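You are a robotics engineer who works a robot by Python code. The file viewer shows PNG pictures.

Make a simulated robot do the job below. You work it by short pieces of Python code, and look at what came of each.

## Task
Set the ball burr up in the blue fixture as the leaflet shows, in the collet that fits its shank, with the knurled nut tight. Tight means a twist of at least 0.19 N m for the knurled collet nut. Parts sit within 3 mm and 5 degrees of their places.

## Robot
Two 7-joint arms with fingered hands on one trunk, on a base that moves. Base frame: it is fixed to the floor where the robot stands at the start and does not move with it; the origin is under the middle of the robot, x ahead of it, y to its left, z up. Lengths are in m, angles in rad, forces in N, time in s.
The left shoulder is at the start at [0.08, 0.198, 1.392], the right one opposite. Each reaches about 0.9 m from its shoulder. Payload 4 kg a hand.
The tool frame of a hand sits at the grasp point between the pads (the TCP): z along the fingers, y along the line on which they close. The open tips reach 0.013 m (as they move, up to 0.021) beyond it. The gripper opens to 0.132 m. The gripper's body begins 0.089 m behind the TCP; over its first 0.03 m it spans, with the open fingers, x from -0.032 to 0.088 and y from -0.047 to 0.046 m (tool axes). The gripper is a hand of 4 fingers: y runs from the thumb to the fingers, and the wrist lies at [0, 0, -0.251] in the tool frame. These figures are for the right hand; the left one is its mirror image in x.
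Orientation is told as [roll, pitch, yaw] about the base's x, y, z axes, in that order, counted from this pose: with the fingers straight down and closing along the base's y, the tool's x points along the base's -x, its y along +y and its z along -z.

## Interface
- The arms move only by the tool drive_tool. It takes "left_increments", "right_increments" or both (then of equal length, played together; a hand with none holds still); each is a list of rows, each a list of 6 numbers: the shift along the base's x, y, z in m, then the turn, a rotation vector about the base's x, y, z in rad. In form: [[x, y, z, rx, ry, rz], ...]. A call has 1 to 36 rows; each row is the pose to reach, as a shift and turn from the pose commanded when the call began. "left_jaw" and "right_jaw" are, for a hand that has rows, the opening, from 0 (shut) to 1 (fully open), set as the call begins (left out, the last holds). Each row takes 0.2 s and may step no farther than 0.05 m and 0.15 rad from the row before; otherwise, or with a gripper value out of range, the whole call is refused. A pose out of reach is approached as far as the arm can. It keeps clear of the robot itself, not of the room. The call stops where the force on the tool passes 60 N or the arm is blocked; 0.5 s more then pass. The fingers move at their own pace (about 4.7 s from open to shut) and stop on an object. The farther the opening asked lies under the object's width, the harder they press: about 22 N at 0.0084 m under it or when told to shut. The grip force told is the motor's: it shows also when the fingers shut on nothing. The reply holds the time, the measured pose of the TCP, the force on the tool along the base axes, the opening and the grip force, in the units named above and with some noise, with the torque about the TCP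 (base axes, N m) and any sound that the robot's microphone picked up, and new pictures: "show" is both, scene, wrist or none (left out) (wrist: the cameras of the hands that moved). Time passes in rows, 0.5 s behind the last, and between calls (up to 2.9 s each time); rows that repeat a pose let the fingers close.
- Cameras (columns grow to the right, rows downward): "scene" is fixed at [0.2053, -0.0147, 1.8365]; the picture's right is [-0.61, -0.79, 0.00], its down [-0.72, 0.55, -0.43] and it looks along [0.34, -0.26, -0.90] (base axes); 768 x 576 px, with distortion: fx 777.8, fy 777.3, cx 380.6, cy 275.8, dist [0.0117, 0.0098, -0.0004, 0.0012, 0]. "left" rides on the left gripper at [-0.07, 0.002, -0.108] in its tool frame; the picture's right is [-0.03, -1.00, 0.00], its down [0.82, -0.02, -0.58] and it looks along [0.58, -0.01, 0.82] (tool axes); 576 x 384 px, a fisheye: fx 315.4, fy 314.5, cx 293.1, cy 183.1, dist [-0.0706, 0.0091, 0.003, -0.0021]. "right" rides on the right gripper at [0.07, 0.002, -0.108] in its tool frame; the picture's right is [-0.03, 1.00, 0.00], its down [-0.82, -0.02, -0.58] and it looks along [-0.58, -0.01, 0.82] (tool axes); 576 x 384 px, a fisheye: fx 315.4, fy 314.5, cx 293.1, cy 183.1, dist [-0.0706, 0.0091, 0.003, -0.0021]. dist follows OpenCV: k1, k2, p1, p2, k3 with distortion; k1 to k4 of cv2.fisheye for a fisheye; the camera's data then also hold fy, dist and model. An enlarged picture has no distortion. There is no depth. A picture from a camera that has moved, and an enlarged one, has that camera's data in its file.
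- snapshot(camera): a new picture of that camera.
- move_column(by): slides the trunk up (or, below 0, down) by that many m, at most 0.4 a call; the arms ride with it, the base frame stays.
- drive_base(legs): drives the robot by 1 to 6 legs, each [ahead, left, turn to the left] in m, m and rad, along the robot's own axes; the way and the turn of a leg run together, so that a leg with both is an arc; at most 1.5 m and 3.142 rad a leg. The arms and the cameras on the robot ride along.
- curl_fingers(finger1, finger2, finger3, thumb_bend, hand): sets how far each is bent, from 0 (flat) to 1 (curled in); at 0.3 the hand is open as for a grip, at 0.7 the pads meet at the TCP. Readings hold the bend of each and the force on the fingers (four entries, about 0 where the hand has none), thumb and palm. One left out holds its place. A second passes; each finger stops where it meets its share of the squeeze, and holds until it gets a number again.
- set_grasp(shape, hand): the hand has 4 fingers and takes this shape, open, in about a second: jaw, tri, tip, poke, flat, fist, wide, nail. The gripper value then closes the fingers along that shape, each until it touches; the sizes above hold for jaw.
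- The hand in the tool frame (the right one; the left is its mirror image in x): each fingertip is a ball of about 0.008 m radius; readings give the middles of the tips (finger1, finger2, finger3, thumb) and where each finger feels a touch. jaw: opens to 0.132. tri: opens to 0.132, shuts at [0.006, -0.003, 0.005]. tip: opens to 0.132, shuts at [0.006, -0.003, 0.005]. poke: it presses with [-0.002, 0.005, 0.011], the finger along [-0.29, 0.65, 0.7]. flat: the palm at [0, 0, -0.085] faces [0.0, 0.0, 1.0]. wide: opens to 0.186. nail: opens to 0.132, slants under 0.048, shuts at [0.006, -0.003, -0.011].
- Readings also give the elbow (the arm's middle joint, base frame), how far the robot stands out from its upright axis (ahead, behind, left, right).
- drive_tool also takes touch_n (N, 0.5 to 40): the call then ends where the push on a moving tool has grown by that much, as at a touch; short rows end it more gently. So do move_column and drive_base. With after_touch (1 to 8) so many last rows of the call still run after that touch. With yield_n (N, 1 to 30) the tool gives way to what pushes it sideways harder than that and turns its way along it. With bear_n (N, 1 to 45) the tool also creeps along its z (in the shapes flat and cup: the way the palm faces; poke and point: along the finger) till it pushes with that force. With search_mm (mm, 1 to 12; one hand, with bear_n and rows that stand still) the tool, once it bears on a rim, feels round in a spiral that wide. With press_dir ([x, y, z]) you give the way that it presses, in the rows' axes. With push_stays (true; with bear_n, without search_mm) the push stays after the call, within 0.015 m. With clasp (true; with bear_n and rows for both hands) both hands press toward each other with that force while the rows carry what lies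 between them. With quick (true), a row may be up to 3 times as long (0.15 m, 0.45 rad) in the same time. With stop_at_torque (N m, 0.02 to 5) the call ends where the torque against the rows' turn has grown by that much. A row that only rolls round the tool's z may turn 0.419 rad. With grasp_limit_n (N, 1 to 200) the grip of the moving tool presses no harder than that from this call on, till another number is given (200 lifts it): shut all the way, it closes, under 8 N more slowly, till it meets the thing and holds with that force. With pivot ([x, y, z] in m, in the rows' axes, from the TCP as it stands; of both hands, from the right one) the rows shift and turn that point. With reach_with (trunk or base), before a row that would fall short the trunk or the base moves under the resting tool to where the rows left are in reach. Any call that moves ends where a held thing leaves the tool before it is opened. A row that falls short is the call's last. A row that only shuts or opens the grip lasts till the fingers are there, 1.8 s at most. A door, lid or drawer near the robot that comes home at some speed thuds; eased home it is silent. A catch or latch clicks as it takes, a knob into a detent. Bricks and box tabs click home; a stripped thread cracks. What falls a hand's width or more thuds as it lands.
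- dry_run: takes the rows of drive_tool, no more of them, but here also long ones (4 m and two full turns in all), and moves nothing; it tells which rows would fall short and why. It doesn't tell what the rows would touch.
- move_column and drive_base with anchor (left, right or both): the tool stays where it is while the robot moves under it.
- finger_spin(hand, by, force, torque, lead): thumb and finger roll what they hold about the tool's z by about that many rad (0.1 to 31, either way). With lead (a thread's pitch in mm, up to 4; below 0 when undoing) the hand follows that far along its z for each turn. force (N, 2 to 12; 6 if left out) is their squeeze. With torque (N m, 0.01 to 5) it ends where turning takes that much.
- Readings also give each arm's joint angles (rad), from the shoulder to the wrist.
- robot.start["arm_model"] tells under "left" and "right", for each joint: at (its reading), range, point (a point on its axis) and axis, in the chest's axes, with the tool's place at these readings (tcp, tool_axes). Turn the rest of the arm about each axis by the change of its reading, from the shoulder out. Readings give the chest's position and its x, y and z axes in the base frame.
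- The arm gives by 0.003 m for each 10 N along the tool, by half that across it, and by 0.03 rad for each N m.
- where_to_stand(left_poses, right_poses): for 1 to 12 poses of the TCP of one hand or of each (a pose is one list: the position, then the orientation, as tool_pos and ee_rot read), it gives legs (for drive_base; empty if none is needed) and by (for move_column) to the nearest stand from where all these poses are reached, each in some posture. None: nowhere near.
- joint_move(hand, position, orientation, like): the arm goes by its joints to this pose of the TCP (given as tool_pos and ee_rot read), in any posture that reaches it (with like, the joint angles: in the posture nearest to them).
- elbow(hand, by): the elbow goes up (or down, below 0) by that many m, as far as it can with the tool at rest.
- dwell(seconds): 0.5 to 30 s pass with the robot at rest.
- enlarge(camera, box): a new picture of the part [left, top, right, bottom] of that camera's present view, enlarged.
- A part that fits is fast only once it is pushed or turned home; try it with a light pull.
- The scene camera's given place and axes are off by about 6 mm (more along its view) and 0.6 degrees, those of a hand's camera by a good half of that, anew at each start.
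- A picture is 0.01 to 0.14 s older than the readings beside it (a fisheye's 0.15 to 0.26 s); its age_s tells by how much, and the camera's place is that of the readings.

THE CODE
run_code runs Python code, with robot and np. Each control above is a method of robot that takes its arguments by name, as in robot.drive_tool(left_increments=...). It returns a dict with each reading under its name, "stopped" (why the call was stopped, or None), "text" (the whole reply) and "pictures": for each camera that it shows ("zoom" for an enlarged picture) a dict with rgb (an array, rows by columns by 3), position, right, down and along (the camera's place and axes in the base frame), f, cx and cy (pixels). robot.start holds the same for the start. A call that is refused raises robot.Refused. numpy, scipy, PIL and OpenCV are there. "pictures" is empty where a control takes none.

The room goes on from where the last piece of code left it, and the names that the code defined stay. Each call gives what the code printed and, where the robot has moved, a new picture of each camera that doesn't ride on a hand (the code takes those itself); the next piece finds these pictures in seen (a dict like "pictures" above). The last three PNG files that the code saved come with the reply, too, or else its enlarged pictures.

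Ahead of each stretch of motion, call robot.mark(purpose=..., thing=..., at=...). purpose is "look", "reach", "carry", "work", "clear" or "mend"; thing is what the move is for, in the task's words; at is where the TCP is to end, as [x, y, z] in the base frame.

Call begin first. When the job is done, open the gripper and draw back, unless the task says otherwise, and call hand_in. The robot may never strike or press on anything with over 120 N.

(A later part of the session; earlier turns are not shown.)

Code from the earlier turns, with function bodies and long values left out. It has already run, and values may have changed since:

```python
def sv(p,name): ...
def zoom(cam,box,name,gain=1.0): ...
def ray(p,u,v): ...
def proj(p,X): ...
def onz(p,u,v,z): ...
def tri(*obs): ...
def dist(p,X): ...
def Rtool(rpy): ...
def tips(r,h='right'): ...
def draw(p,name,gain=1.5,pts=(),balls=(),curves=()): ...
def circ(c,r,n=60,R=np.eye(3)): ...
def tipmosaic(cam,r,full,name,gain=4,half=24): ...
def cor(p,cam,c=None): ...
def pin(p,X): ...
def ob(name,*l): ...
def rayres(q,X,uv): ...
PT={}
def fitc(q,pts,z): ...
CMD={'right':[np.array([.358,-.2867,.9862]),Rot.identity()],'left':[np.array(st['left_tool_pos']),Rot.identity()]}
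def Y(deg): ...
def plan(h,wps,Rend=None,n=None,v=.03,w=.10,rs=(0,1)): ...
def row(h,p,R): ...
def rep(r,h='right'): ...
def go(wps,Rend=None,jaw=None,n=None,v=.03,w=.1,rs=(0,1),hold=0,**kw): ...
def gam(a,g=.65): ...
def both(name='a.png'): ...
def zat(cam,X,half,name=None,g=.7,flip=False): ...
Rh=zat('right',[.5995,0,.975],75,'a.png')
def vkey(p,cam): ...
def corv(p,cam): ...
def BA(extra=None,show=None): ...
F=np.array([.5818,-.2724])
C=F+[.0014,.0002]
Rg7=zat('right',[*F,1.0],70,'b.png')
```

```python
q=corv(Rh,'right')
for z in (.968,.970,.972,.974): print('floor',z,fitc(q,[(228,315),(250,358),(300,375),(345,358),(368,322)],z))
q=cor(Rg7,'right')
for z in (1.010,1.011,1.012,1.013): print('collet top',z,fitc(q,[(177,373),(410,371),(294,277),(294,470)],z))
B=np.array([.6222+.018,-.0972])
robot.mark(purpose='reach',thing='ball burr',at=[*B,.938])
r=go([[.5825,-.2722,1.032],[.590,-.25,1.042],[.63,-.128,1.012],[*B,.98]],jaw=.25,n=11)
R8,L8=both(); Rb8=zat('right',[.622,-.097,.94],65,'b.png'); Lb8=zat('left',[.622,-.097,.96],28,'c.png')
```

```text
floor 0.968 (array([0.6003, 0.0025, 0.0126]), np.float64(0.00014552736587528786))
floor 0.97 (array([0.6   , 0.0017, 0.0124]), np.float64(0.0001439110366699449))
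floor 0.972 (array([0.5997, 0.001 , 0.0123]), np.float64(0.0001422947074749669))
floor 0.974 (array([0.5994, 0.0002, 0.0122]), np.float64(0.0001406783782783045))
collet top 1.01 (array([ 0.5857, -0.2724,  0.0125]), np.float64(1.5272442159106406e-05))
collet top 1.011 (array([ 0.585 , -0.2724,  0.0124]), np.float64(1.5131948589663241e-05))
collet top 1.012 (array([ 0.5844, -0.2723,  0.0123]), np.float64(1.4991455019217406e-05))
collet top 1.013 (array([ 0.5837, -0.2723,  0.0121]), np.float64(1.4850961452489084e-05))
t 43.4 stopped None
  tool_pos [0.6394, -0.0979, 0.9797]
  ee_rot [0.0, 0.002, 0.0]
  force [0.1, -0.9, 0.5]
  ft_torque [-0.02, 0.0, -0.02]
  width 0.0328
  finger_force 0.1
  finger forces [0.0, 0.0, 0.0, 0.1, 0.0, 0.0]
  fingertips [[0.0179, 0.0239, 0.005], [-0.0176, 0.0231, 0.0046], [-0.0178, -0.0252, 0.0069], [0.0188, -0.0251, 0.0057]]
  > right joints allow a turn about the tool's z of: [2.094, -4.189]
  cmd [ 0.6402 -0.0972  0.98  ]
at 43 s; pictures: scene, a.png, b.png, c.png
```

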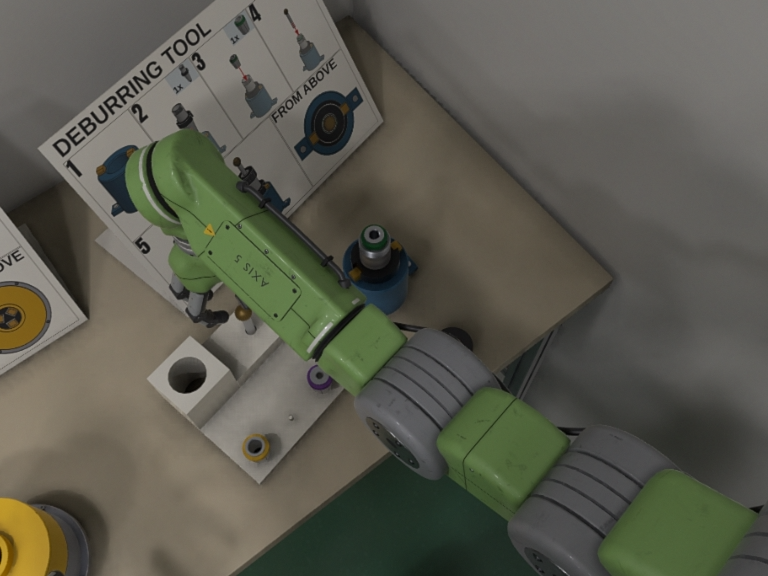

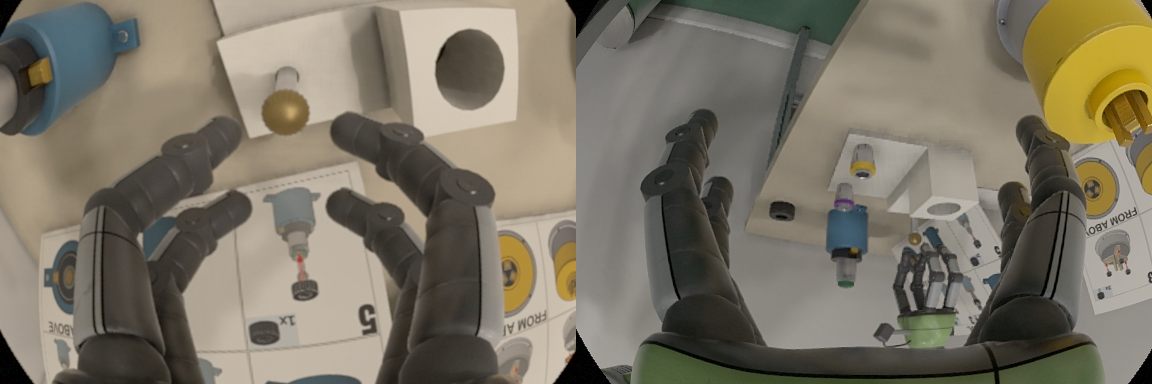

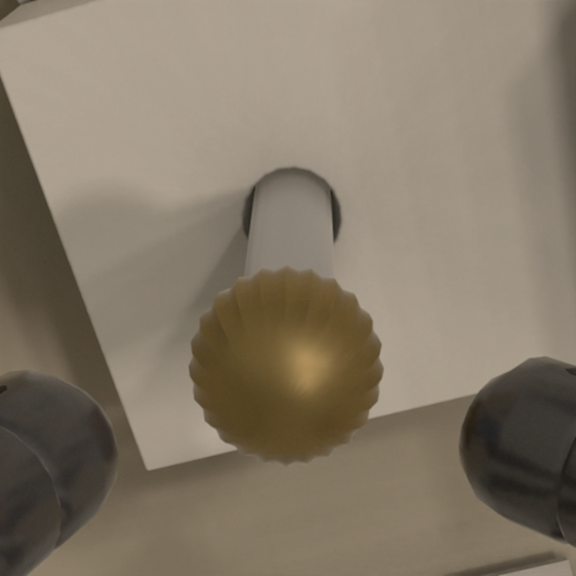

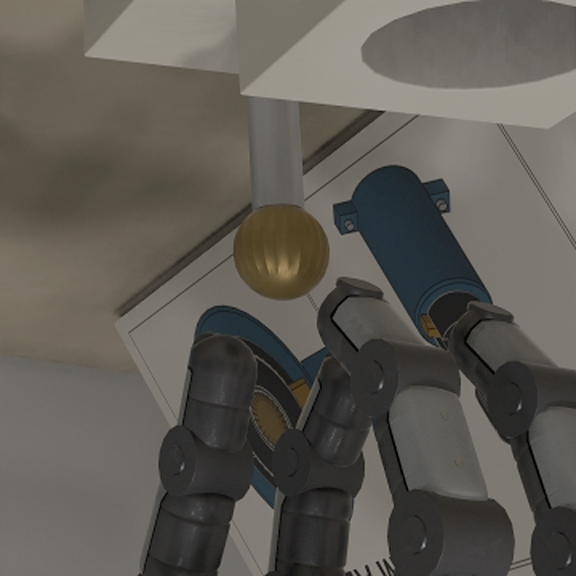

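```python
q=cor(Rb8,'right'); r8=r
print('ball',onz(q,286.5,365.5,.951),'hole',onz(q,292,217,.894))
T=tips(r8); print(T, (T[0]+T[3])/2, proj(q,T))
print('tip px->',onz(q,543,443,T[0][2]),onz(q,35,455,T[3][2]))
ql=cor(Lb8,'left'); print(tri((q,286.5,365.5),(ql,281,251)), tri((q,543,443),(ql,353,317)), tri((q,35,455),(ql,222,366)))
draw(q,'b.png',1.6,balls=[(t,.008) for t in T]+[(PT['ball'],.011)]); draw(ql,'c.png',2.2,balls=[(t,.008) for t in T]+[(PT['ball'],.011)])
```

```text
ball [ 0.6236 -0.0975  0.951 ] hole [ 0.6232 -0.0975  0.894 ]
[[ 0.6215 -0.074   0.9747]
 [ 0.657  -0.0748  0.9751]
 [ 0.6572 -0.1231  0.9728]
 [ 0.6206 -0.123   0.974 ]] [ 0.621  -0.0985  0.9744] [[524.793  433.037 ]
 [495.8501 721.7166]
 [ 74.4831 720.8326]
 [ 19.8463 435.3855]]
tip px-> [ 0.6226 -0.0722  0.9747] [ 0.6227 -0.1219  0.974 ]
(array([ 0.6229, -0.0976,  0.9521]), [0.0002768761432757138, 0.0002768761432758504]) (array([ 0.6226, -0.0723,  0.9734]), [0.0006952891095224592, 0.0006952891095224183]) (array([ 0.6226, -0.1222,  0.9734]), [0.00041763451087317716, 0.0004176345108732483])
at 43 s; pictures: b.png, c.png
```

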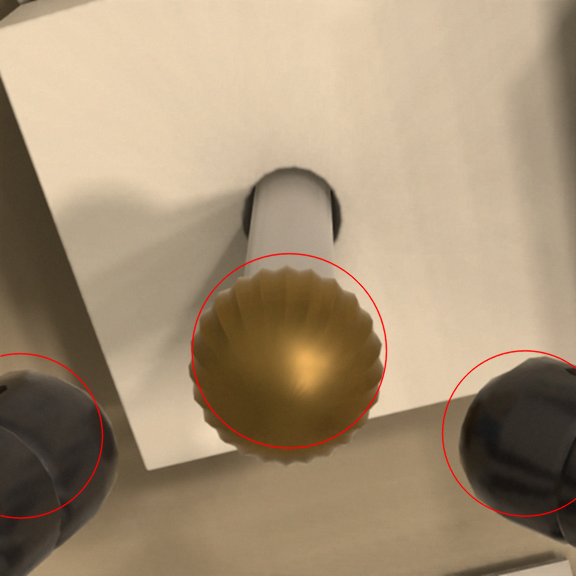

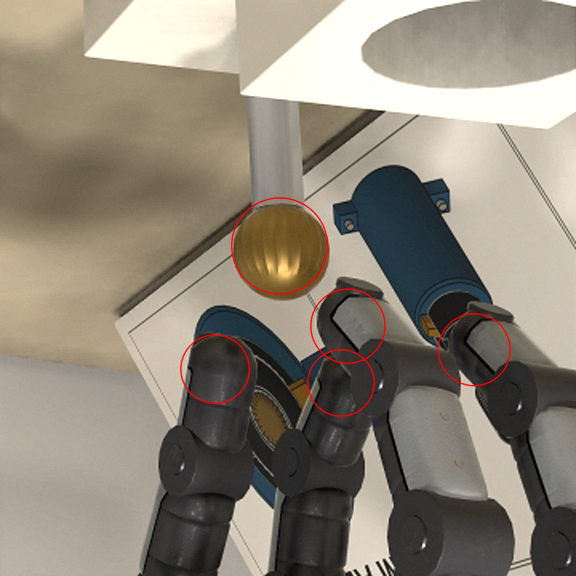

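```python
B=B+[.0004,-.0003]
r=go([[*B,.9395]],n=5)
Rb9=zat('right',[.622,-.097,.935],65,'b.png'); Lb9=zat('left',[.622,-.097,.945],28,'c.png'); Sb9=zat('scene',[.622,-.097,.935],48,'a.png')
```

```text
t 44.7 stopped None
  tool_pos [0.6411, -0.0981, 0.9393]
  ee_rot [-0.002, 0.003, 0.0]
  force [-0.1, -0.1, -0.1]
  ft_torque [0.0, 0.03, -0.01]
  width 0.0328
  finger_force 0.1
  finger forces [0.0, 0.0, 0.1, 0.0, 0.0, 0.0]
  fingertips [[0.0179, 0.0239, 0.005], [-0.0176, 0.0231, 0.0046], [-0.0178, -0.0252, 0.0069], [0.0188, -0.0251, 0.0057]]
  > right joints allow a turn about the tool's z of: [1.92, -4.189]
  cmd [ 0.6406 -0.0975  0.9395]
at 45 s; pictures: scene, b.png, c.png, a.png
```

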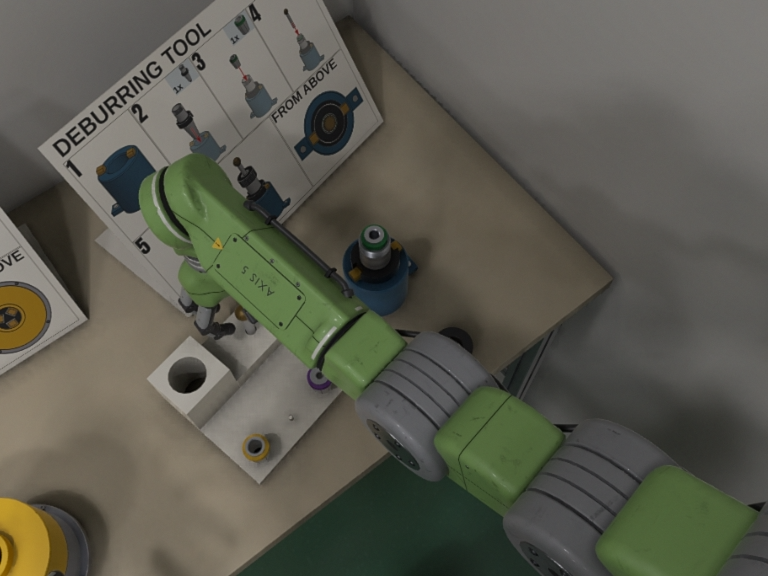

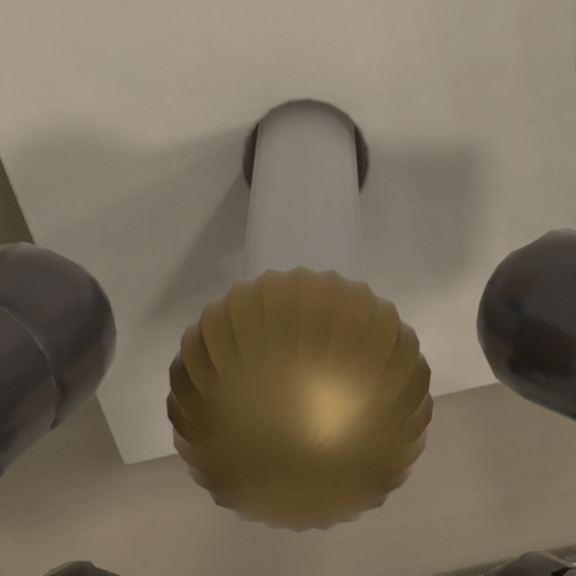

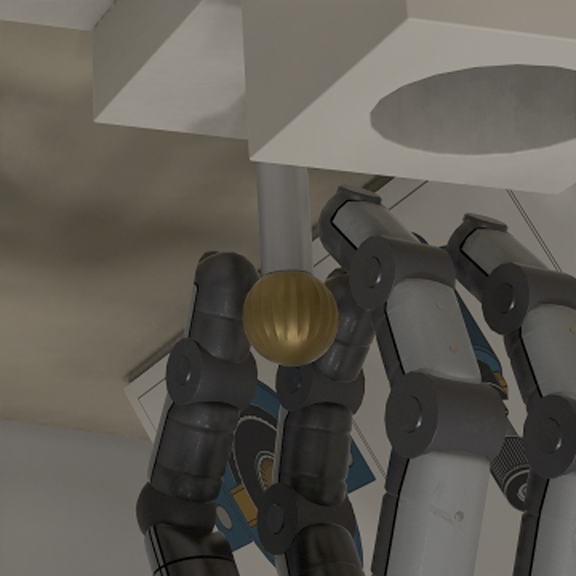

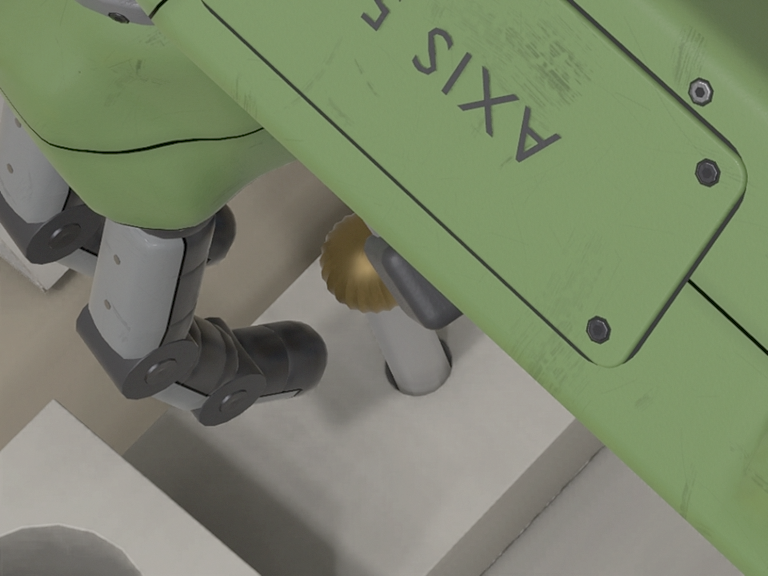

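```python
B=B+[-.0005,.0004]
r=go([[*B,.9395]],jaw=0,n=1,grasp_limit_n=10)
Rb9=zat('right',[.622,-.097,.935],65,'b.png'); Lb9=zat('left',[.622,-.097,.945],28,'c.png')
```

```text
t 47.0 stopped None
  tool_pos [0.64, -0.0991, 0.9384]
  ee_rot [-0.002, 0.002, 0.0]
  force [0.2, 0.5, 0.3]
  ft_torque [0.0, 0.0, 0.01]
  width 0.0037
  finger_force 10.1
  finger forces [8.8, 0.0, 0.1, 0.1, 8.9, 0.0]
  fingertips [[0.0178, 0.012, 0.0051], [-0.0187, 0.0068, 0.0046], [-0.0187, -0.0027, 0.005], [0.019, -0.0094, 0.0052]]
  > right_touch: [[0.0174, 0.007, 0.0053], -, -, [0.0192, -0.0051, 0.0058]]
  > right joints allow a turn about the tool's z of: [1.92, -4.189]
  cmd [ 0.6401 -0.0971  0.9395]
at 47 s; pictures: scene, b.png, c.png
```

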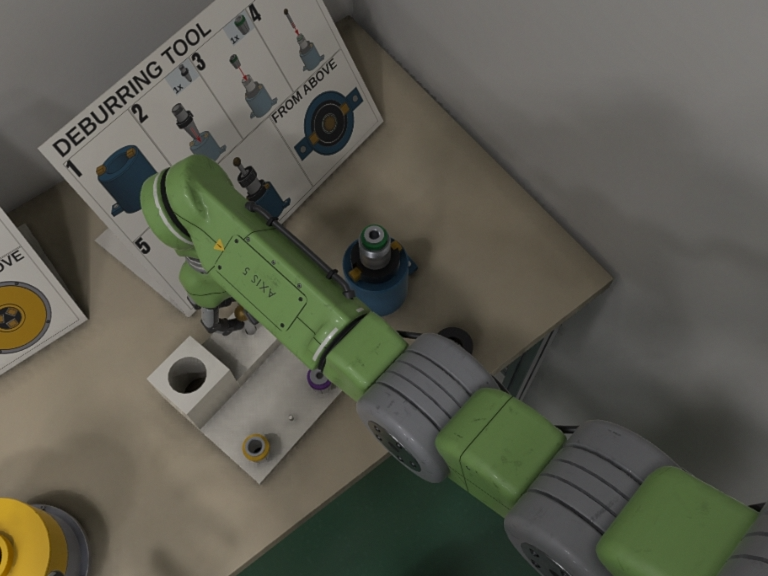

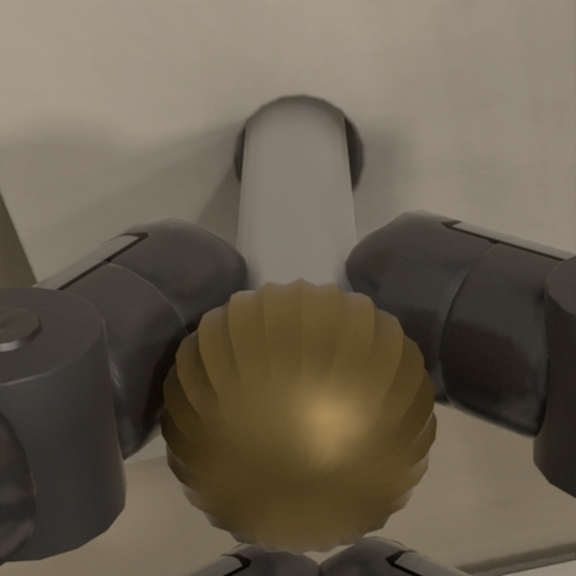

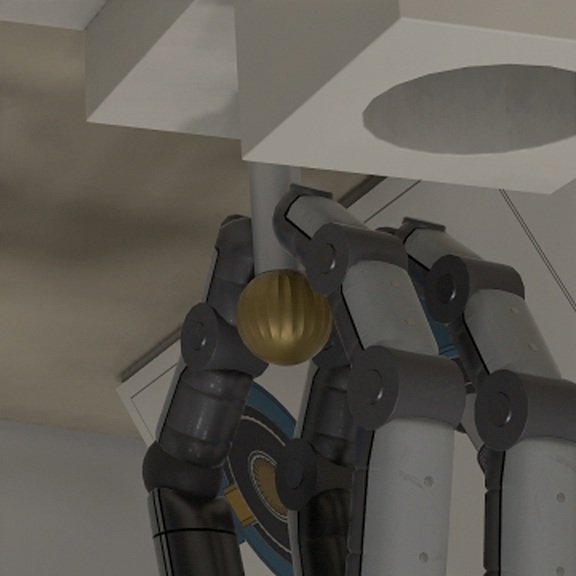

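```python
BF=np.array([.6005,-.2728])
robot.mark(purpose='carry',thing='ball burr',at=[*BF,1.045])
r=go([[*B,.965],[*B,.992],[.628,-.15,1.075],[.605,-.252,1.104],[*BF,1.099]],n=18)
R10,L10=both(); Rb10=zat('right',[*F,1.03],65,'b.png'); Lb10=zat('left',[*F,1.05],40,'c.png')
```

```text
t 51.6 stopped None
  tool_pos [0.6003, -0.2734, 1.0986]
  ee_rot [0.0, 0.002, 0.0]
  force [0.2, 0.0, -1.6]
  ft_torque [0.0, -0.02, 0.0]
  width 0.0036
  finger_force 10.3
  finger forces [8.8, 0.0, 0.1, 0.1, 8.8, 0.0]
  fingertips [[0.0178, 0.012, 0.0051], [-0.0187, 0.0068, 0.0046], [-0.0181, -0.004, 0.0053], [0.019, -0.0094, 0.0052]]
  > right_touch: [[0.0174, 0.0068, 0.0051], -, -, [0.0184, -0.005, 0.0049]]
  > right joints allow a turn about the tool's z of: [2.793, -3.491]
  cmd [ 0.6005 -0.2728  1.099 ]
at 52 s; pictures: scene, a.png, b.png, c.png
```

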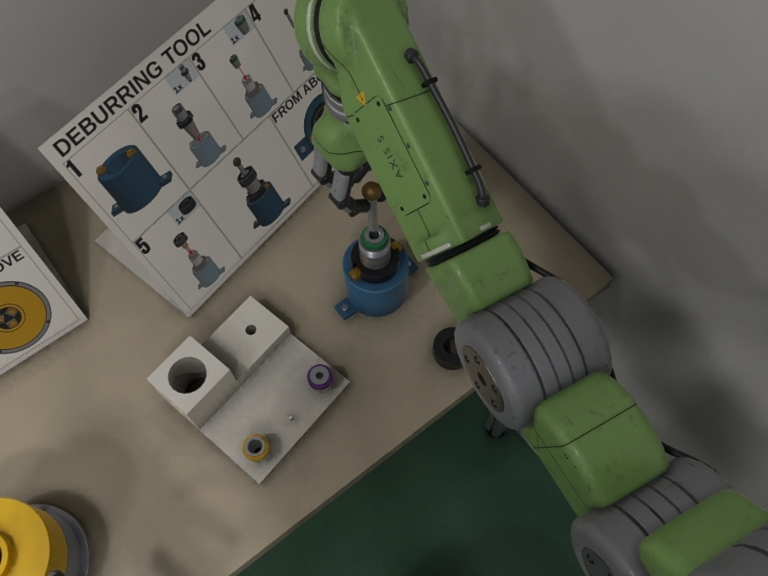

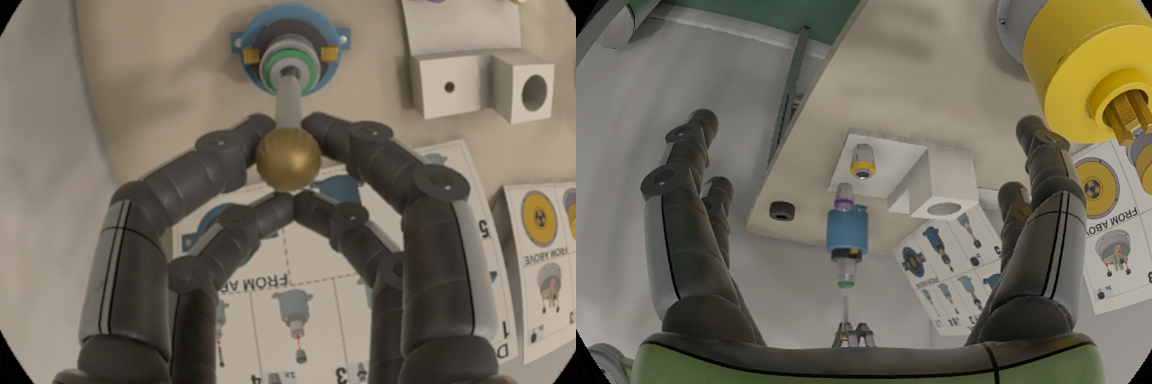

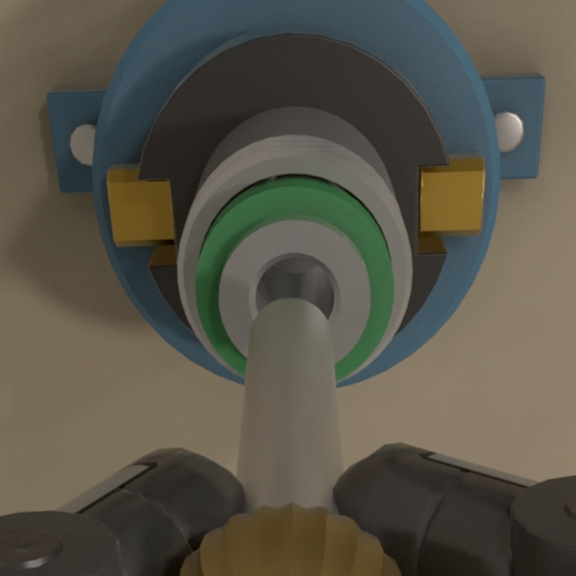

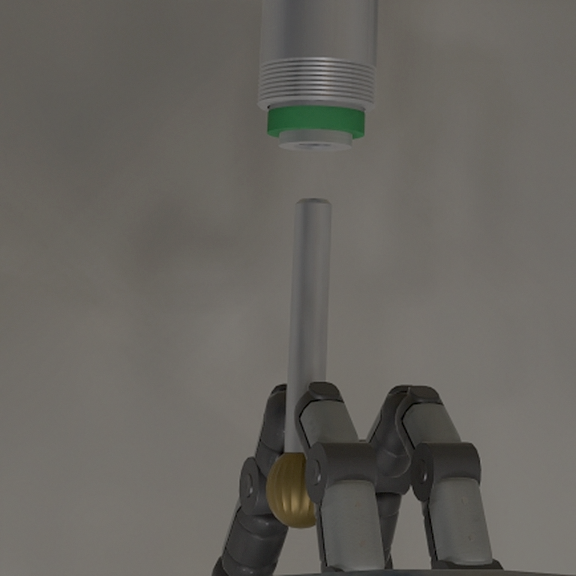

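```python
Lb11=zat('left',[*F,1.028],20,'c.png'); Sb11=zat('scene',[*F,1.04],48,'a.png'); Rb11=zat('right',[*F,1.022],28,'b.png')
qr=cor(Rb10,'right');ql=cor(Lb10,'left')
print('bore',tri((qr,295,294),(ql,315.5,145.5)))
print('tip',tri((qr,290,339),(ql,314,200)))
print('ball',tri((qr,291,612),(ql,302,490)))
```

```text
bore (array([ 0.5828, -0.2718,  1.0135]), [0.0007082153524653141, 0.0007082153524651985])
tip (array([ 0.5841, -0.2728,  1.0302]), [0.0001610675329515021, 0.00016106753295133924])
ball (array([ 0.5833, -0.2718,  1.1121]), [0.0007969329958282121, 0.0007969329958281052])
at 52 s; pictures: c.png, a.png, b.png
```

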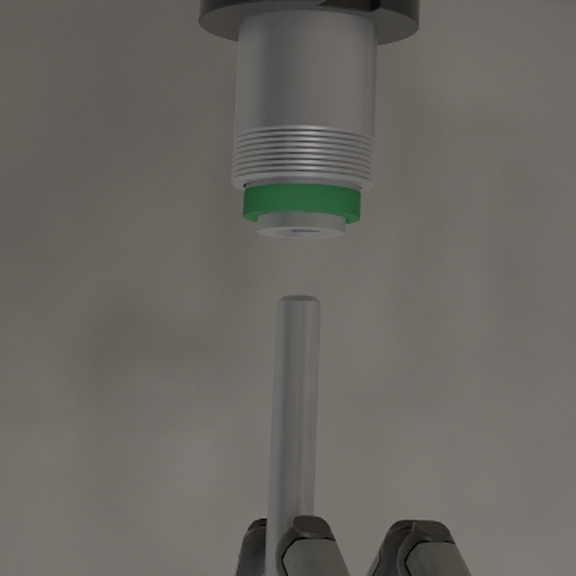

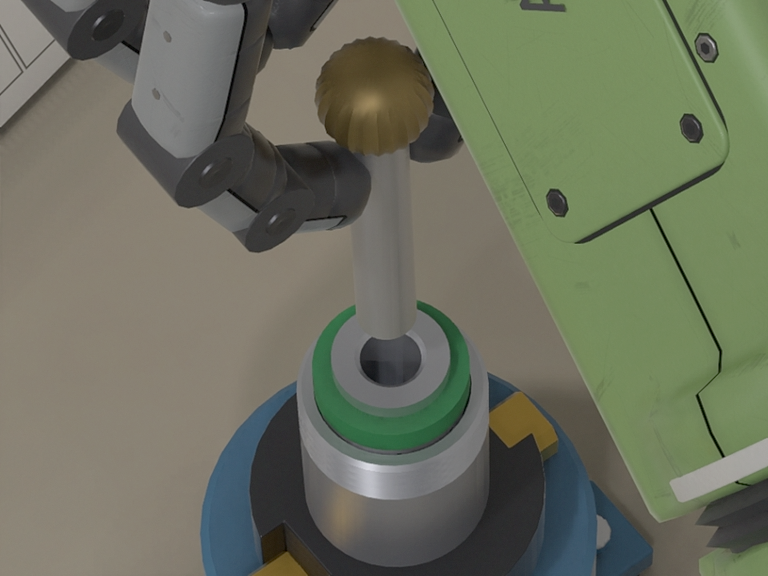

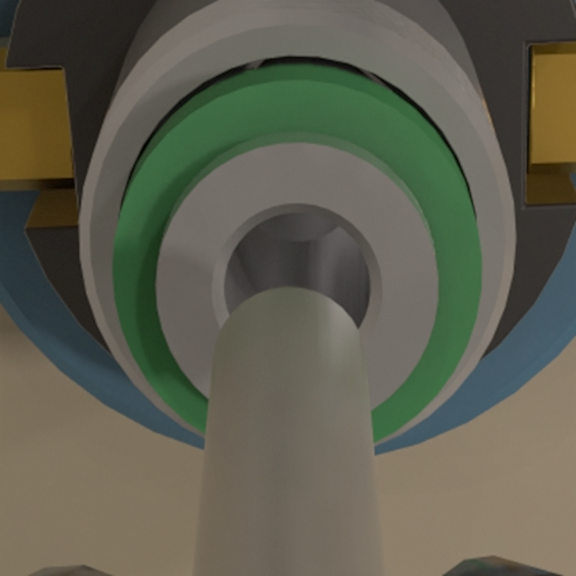

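```python
qr=cor(Rb11,'right');ql=cor(Lb11,'left');qs=cor(Sb11,'scene')
def lateral(q,uv_ref,X_ref,uv):
    # horizontal offset across the line of sight, relative to a reference feature
    o,d=ray(q,*uv_ref); n=np.cross(d,[0,0,1]); n/=np.linalg.norm(n)
    o,e=ray(q,*uv); m=np.cross(e,[0,0,1]); m/=np.linalg.norm(m)
    D=np.linalg.norm((X_ref-o)[:2]); eh=e[:2]/np.linalg.norm(e[:2])
    return n[:2], D*(eh@n[:2])
Xb=np.array([.5828,-.2722,1.0138])
l=[lateral(qr,(297,281),Xb,(289,364)),lateral(ql,(301,231.5),Xb,(298.7,300)),lateral(qs,(390.5,356),Xb,(386.5,312))]
print(l, np.linalg.lstsq(np.array([a for a,b in l]),np.array([b for a,b in l]),rcond=None)[0])
print(onz(qr,297,281,1.0138),onz(qr,289,364,1.0325),onz(qs,390.5,356,1.0138),onz(qs,386.5,312,1.0325))
```

```text
[(array([-0.0502, -0.9987]), np.float64(0.0005240025915190312)), (array([-0.9131, -0.4077]), np.float64(-0.00020179381109877487)), (array([-0.5713, -0.8207]), np.float64(-0.0003880177025381261))] [ 0.0006 -0.0004]
[ 0.5821 -0.2721  1.0138] [ 0.5832 -0.2727  1.0325] [ 0.5819 -0.2722  1.0138] [ 0.5818 -0.2716  1.0325]
at 52 s; pictures: none, as the robot has not moved
```

```python
BF2=BF+[-.0005,.0003]
r=go([[*BF2,1.088],[*BF2,1.034]],n=18,touch_n=3)
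Lb11=zat('left',[*F,1.028],22,'c.png'); Rb11=zat('right',[*F,1.03],65,'b.png')
```

```text
t 55.5 stopped stopped in row 17 (right hand): the force on the tool changed by as much as was asked; the commanded pose now lies on the row's line, as far along as the tool got
  tool_pos [0.6001, -0.2727, 1.0413]
  ee_rot [0.0, 0.002, 0.002]
  force [0.4, -0.8, 0.4]
  ft_torque [0.01, 0.01, -0.02]
  width 0.0036
  finger_force 9.7
  finger forces [9.0, 0.0, 0.0, 0.0, 9.3, 0.1]
  fingertips [[0.0178, 0.012, 0.0051], [-0.0187, 0.0068, 0.0046], [-0.0181, -0.004, 0.0053], [0.0189, -0.0109, 0.005]]
  > right_touch: [[0.0181, 0.0056, 0.005], -, -, [0.0177, -0.0057, 0.0052]]
  > right joints allow a turn about the tool's z of: [2.793, -3.665]
  > stopped in row 17 (right hand): the force on the tool changed by as much as was asked; the commanded pose now lies on the row's line, as far along as the tool got
  cmd [ 0.6001 -0.2727  1.0413]
at 55 s; pictures: scene, c.png, b.png
```

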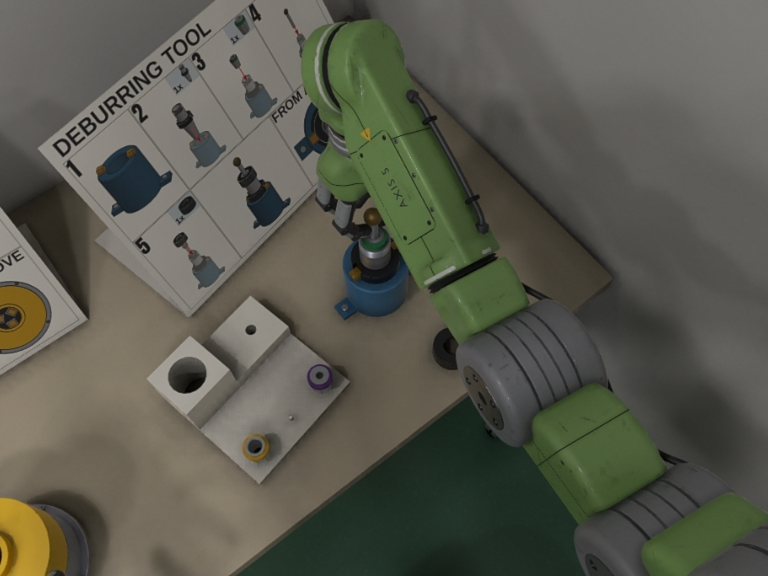

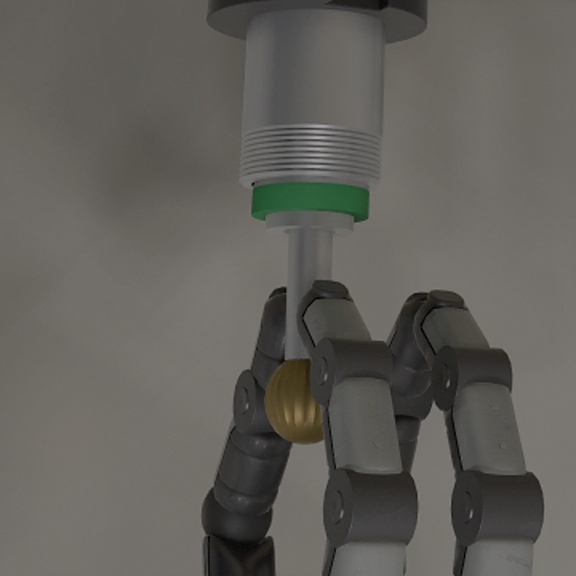

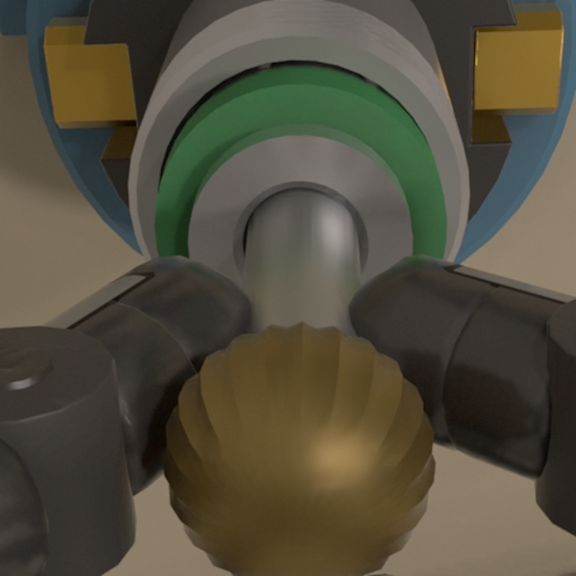

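```python
N=np.array([.4473,-.2953])
CMD['right']=[np.array([.6000,-.2726,1.0412]),Y(0)]
wp=[[.56,-.2726,1.046],[.52,-.276,1.04],[.462,-.291,.975],[*N,.915]]
rows=plan('right',wp,Y(90),n=18,rs=(.3,1))
print(np.abs(np.diff(np.vstack([np.zeros(6),rows]),axis=0)).max(0))
more=[np.r_[np.array(p)-CMD['right'][0],0,0,np.radians(a)] for p,a in [([*N,.879],90),([*N,.93],95),([.48,-.29,1.04],135),([.53,-.28,1.09],165),([*F,1.09],180),([*F,1.01],180),([*F,1.01],60),([*F,1.01],-60),([*F,1.01],-150)]]
print(robot.dry_run(right_increments=np.vstack([rows,more]).tolist())['text'])
```

```text
[0.0153 0.0034 0.0149 0.     0.     0.1633]
every row is in reach
right fingertips at the last pose, as now bent (base frame): [[0.603, -0.274, 1.006], [0.57, -0.288, 1.006], [0.564, -0.278, 1.006], [0.593, -0.253, 1.006]]
at 55 s; pictures: scene
```

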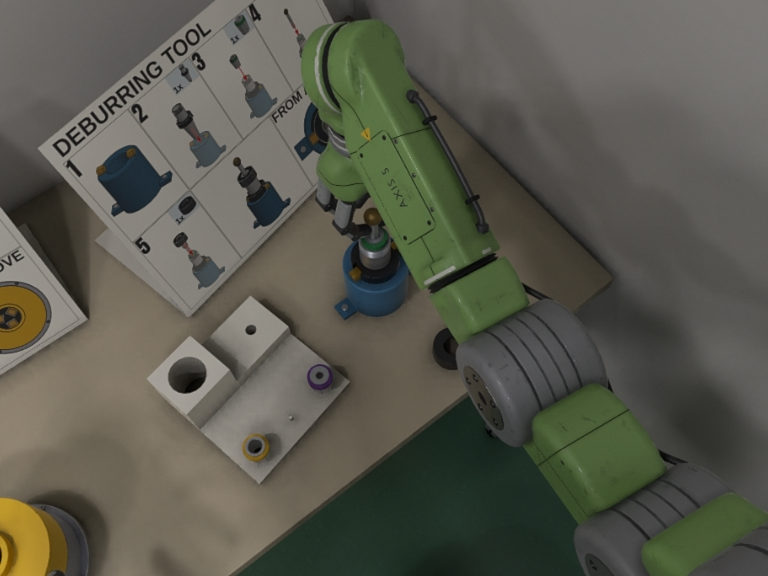

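```python
robot.mark(purpose='clear',thing='ball burr',at=[.52,-.276,1.04])
r=go([CMD['right'][0]],jaw=.32,n=1)
assert r['right_width']>.033
robot.mark(purpose='reach',thing='knurled nut',at=[*N,.879])
r=go(wp,Y(75),jaw=.46,n=18,rs=(.3,1))
R12,L12=both(); Rn12=zat('right',[*N,.875],75,'b.png'); Ln12=zat('left',[*N,.89],32,'c.png')
```

```text
t 56.9 stopped None
  tool_pos [0.6018, -0.2731, 1.0424]
  ee_rot [0.0, 0.002, 0.0]
  force [0.2, 0.2, -0.1]
  ft_torque [-0.02, 0.01, -0.01]
  width 0.0415
  finger_force 0.0
  finger forces [0.0, 0.1, 0.0, 0.1, 0.0, 0.0]
  fingertips [[0.0188, 0.0282, 0.0058], [-0.0185, 0.0288, 0.0051], [-0.0173, -0.0284, 0.0051], [0.0187, -0.029, 0.006]]
  > right_mean force: [-0.18, -0.14, 0.0]
  > right joints allow a turn about the tool's z of: [2.793, -3.665]
  cmd [ 0.6    -0.2726  1.0412]
t 60.8 stopped None
  tool_pos [0.447, -0.2955, 0.9163]
  ee_rot [0.004, 0.0, 1.304]
  force [-0.4, 0.5, 0.4]
  ft_torque [0.01, 0.01, 0.0]
  width 0.0595
  finger_force 0.1
  finger forces [0.1, 0.0, 0.0, 0.0, 0.0, 0.0]
  fingertips [[0.0179, 0.0371, 0.0051], [-0.0178, 0.0371, 0.0048], [-0.0179, -0.0387, 0.0044], [0.019, -0.0382, 0.0056]]
  > right joints allow a turn about the tool's z of: [4.014, -2.443]
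  cmd [ 0.4473 -0.2953  0.915 ]
at 61 s; pictures: scene, a.png, b.png, c.png
```

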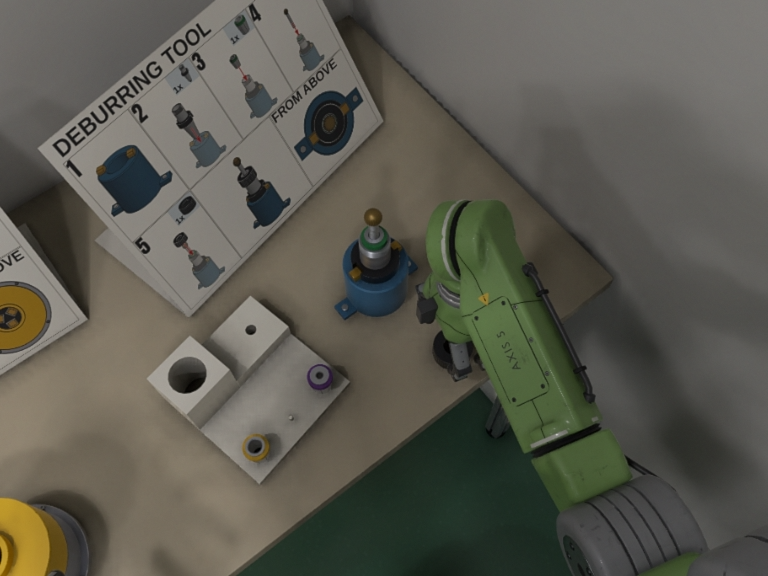

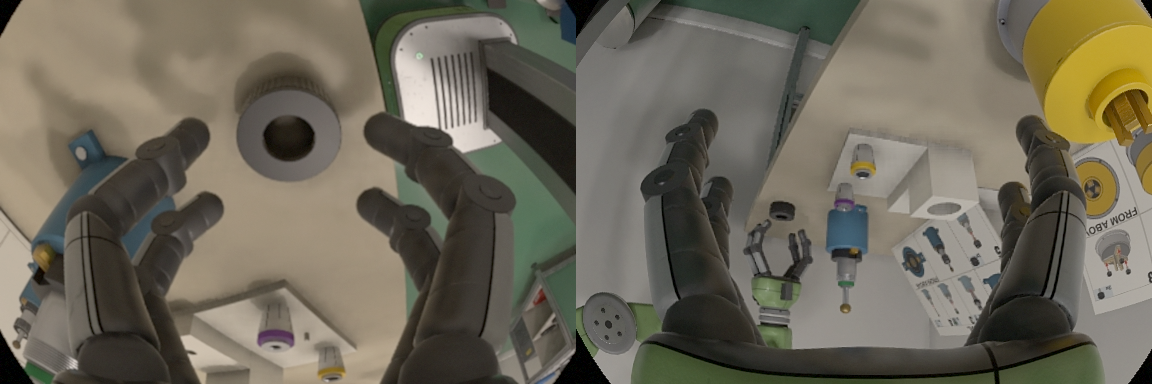

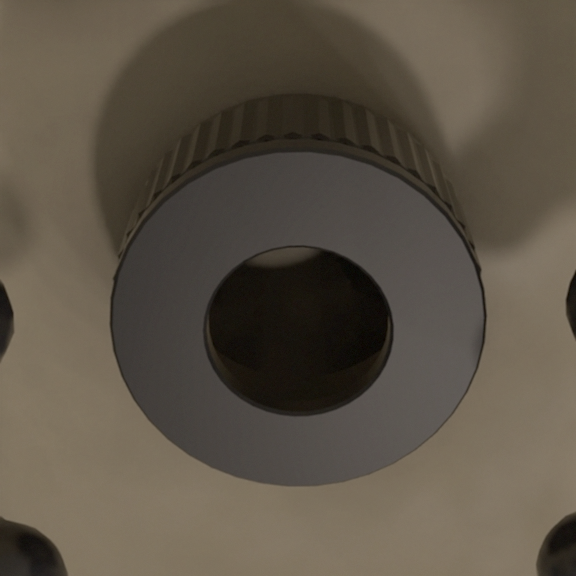

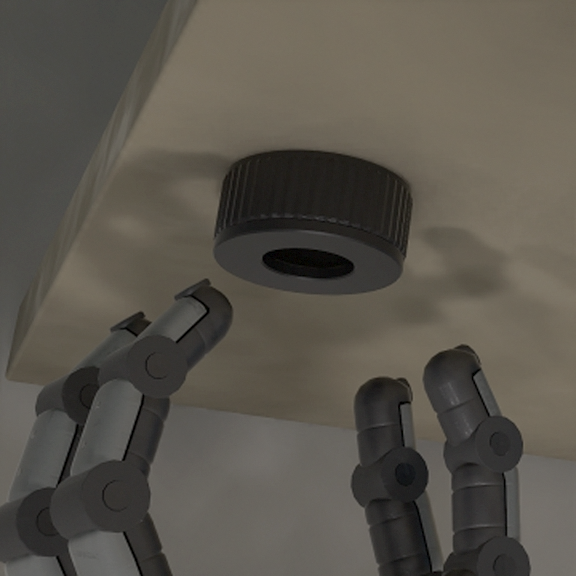

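```python
q=cor(Rn12,'right'); c,_=fitc(q,[(204,328),(394,328),(299,245),(299,416)],.882); print(c,fitc(q,[(113,318),(484,318),(299,152),(299,485)],.882))
d=c[:2]-np.array(r['right_tool_pos'][:2]); print(d); assert np.linalg.norm(d)<.003
N2=N+.7*d
r=go([[*N2,.8768]],n=5,jaw=.40)
r=go([[*N2,.8768]],jaw=0,n=1,grasp_limit_n=8)
Rn13=zat('right',[*N,.875],95,'b.png'); Ln13=zat('left',[*N,.875],28,'c.png')
```

```text
[ 0.4468 -0.2946  0.0131] (array([ 0.4468, -0.2947,  0.0255]), np.float64(5.33680632773606e-05))
[-0.0002  0.0009]
t 62.6 stopped None
  tool_pos [0.4464, -0.296, 0.8767]
  ee_rot [0.004, 0.0, 1.303]
  force [0.3, -0.3, 0.3]
  ft_torque [0.01, 0.01, 0.0]
  width 0.0521
  finger_force 0.1
  finger forces [0.0, 0.1, 0.0, 0.0, 0.0, 0.1]
  fingertips [[0.0182, 0.0342, 0.0045], [-0.0178, 0.0346, 0.0047], [-0.0177, -0.0333, 0.0044], [0.0188, -0.0348, 0.0062]]
  > right joints allow a turn about the tool's z of: [3.84, -2.443]
  cmd [ 0.4472 -0.2947  0.8768]
t 64.3 stopped None
  tool_pos [0.4463, -0.2959, 0.8767]
  ee_rot [0.004, 0.0, 1.303]
  force [-0.2, 0.1, -0.2]
  ft_torque [0.02, 0.02, 0.01]
  width 0.0354
  finger_force 5.2
  finger forces [4.5, 4.6, 4.0, 0.0, 4.9, 0.0]
  fingertips [[0.018, 0.0264, 0.0043], [-0.0187, 0.0256, 0.0055], [-0.0178, -0.0233, 0.0045], [0.0181, -0.0244, 0.005]]
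  > right_mean force: [0.2, 0.05, 0.18]
  > right_touch: [[0.0157, 0.0221, 0.0055], [-0.015, 0.0214, 0.0047], [-0.0147, -0.0192, 0.0047], [0.0174, -0.0205, 0.0052]]
  > right joints allow a turn about the tool's z of: [3.84, -2.443]
  cmd [ 0.4472 -0.2947  0.8768]
at 64 s; pictures: scene, b.png, c.png
```

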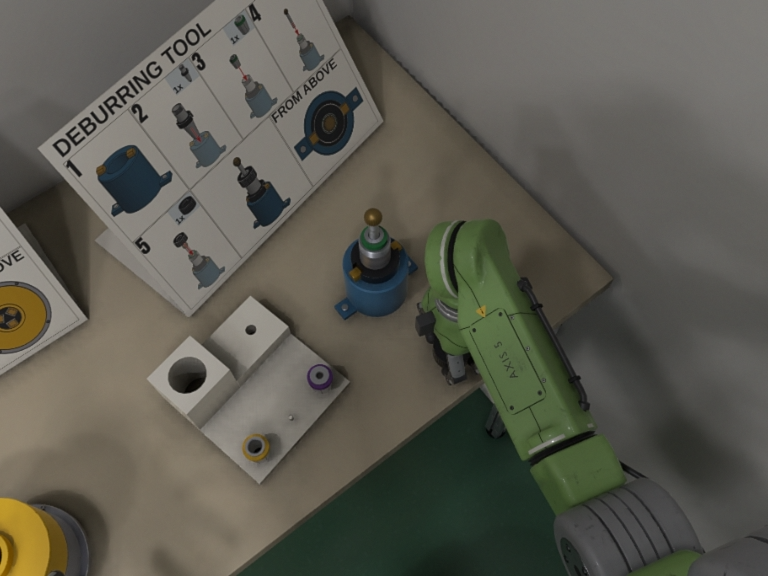

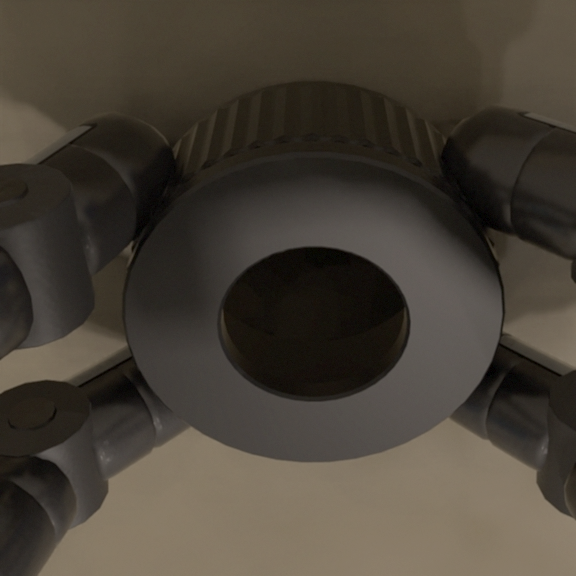

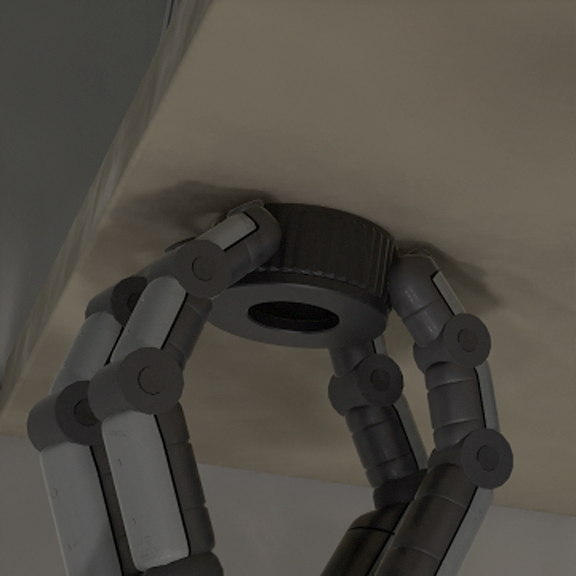

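```python
NF=np.array([.5820,-.2718])
wp=[[*N2,.905],[.465,-.291,1.0],[.505,-.284,1.075],[.56,-.275,1.096],[*NF,1.088]]
rows=plan('right',wp,Y(180),n=20,rs=(.06,1)); print(np.abs(np.diff(np.vstack([np.zeros(6),rows]),axis=0)).max(0))
d=robot.dry_run(right_increments=rows.tolist())['text']; print(d); assert d.startswith('every')
robot.mark(purpose='carry',thing='knurled nut',at=[*NF,1.016])
r=go(wp,Y(180),n=20,rs=(.06,1))
R14,L14=both(); Lb14=zat('left',[*F,1.055],28,'c.png'); Sb14=zat('scene',[*F,1.055],48,'a.png'); Rb14=zat('right',[*F,1.06],95,'b.png')
```

```text
[0.0149 0.0025 0.0192 0.     0.     0.1277]
every row is in reach
right fingertips at the last pose, as now bent (base frame): [[0.6, -0.298, 1.084], [0.564, -0.298, 1.084], [0.564, -0.248, 1.084], [0.601, -0.247, 1.084]]
t 68.9 stopped None
  tool_pos [0.5833, -0.2719, 1.0884]
  ee_rot [0.002, -0.003, 3.139]
  force [0.1, -0.5, -2.0]
  ft_torque [0.02, -0.03, -0.01]
  width 0.0348
  finger_force 8.4
  finger forces [6.7, 7.1, 6.3, 0.0, 8.0, 0.1]
  fingertips [[0.018, 0.0264, 0.0043], [-0.0187, 0.0256, 0.0055], [-0.0182, -0.0228, 0.0055], [0.0175, -0.0253, 0.0045]]
  > right_touch: [[0.0147, 0.0215, 0.0052], [-0.0149, 0.0217, 0.0057], [-0.0155, -0.0185, 0.0047], [0.0159, -0.0203, 0.005]]
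  > right joints allow a turn about the tool's z of: [5.934, -0.349]
  cmd [ 0.582  -0.2718  1.088 ]
at 69 s; pictures: scene, c.png, a.png, b.png
```

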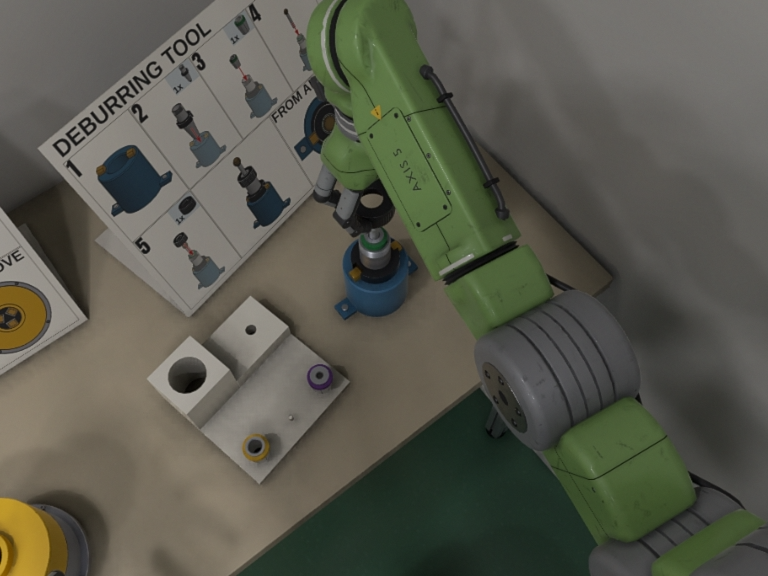

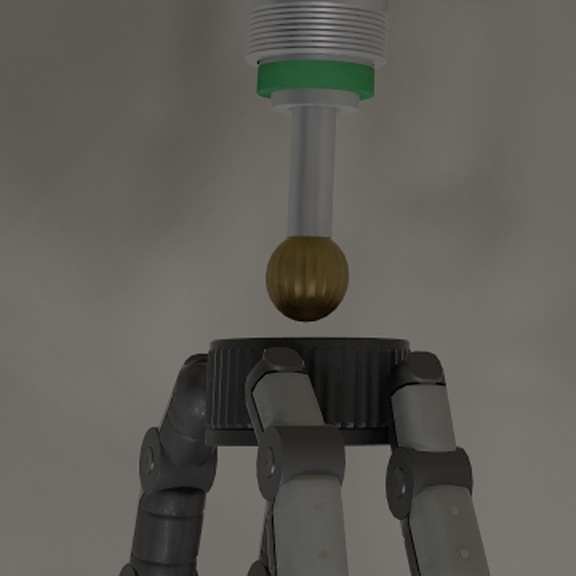

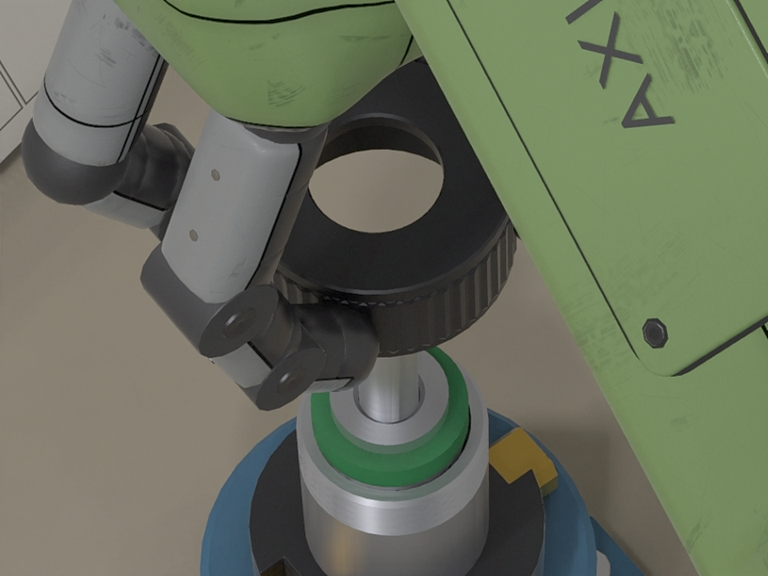

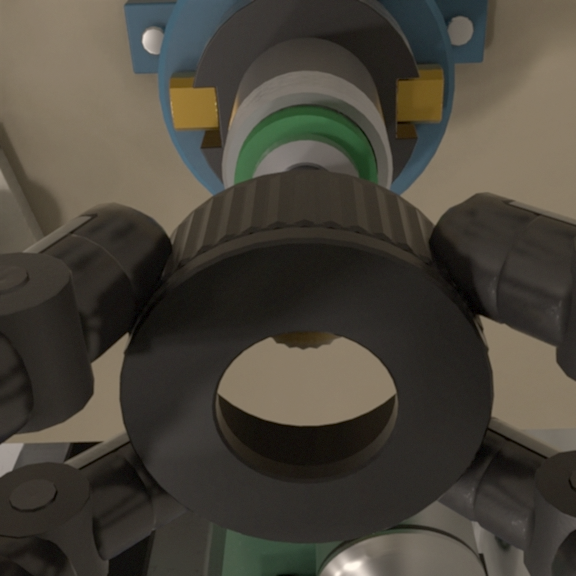

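```python
qr=cor(Rb14,'right');ql=cor(Lb14,'left');qs=cor(Sb14,'scene')
Xb=np.array([.5825,-.2722,1.05])
l=[lateral(qr,(306,180),Xb,(306.5,405)),lateral(ql,(315.5,80),Xb,(307,390)),lateral(qs,(389.5,394),Xb,(374.5,172))]
print(l, np.linalg.lstsq(np.array([a for a,b in l]),np.array([b for a,b in l]),rcond=None)[0])
print('ball vs collet',lateral(qr,(306,180),Xb,(303.5,290)),lateral(ql,(315.5,80),Xb,(307,279)))
zt=1.0884+.0053
print(fitc(qr,[(215,403),(398,403),(306,331),(306,482)],zt), fitc(qr,[(234,180),(378,180),(306,116),(255,136),(357,134)],1.0105))
c=np.array([.5835,-.2725]); draw(ql,'c.png',2.5,curves=[circ([*c,1.0705],.0255),circ([*c,1.0925],.0255),circ([.5822,-.2722,1.0045],.016)])
```

```text
[(array([0.0406, 0.9992]), np.float64(-0.00014392944172902822)), (array([-0.9133, -0.4073]), np.float64(-0.0013742769254296943)), (array([-0.571 , -0.8209]), np.float64(-0.0008589012532415949))] [ 0.0016 -0.0002]
ball vs collet (array([0.0406, 0.9992]), np.float64(0.000404349750523729)) (array([-0.9133, -0.4073]), np.float64(-0.00010501239416198066))
(array([ 0.5835, -0.2747,  0.0132]), np.float64(0.00017932710384977596)) (array([ 0.5832, -0.2746,  0.016 ]), np.float64(0.00020393105560202393))
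at 69 s; pictures: c.png
```

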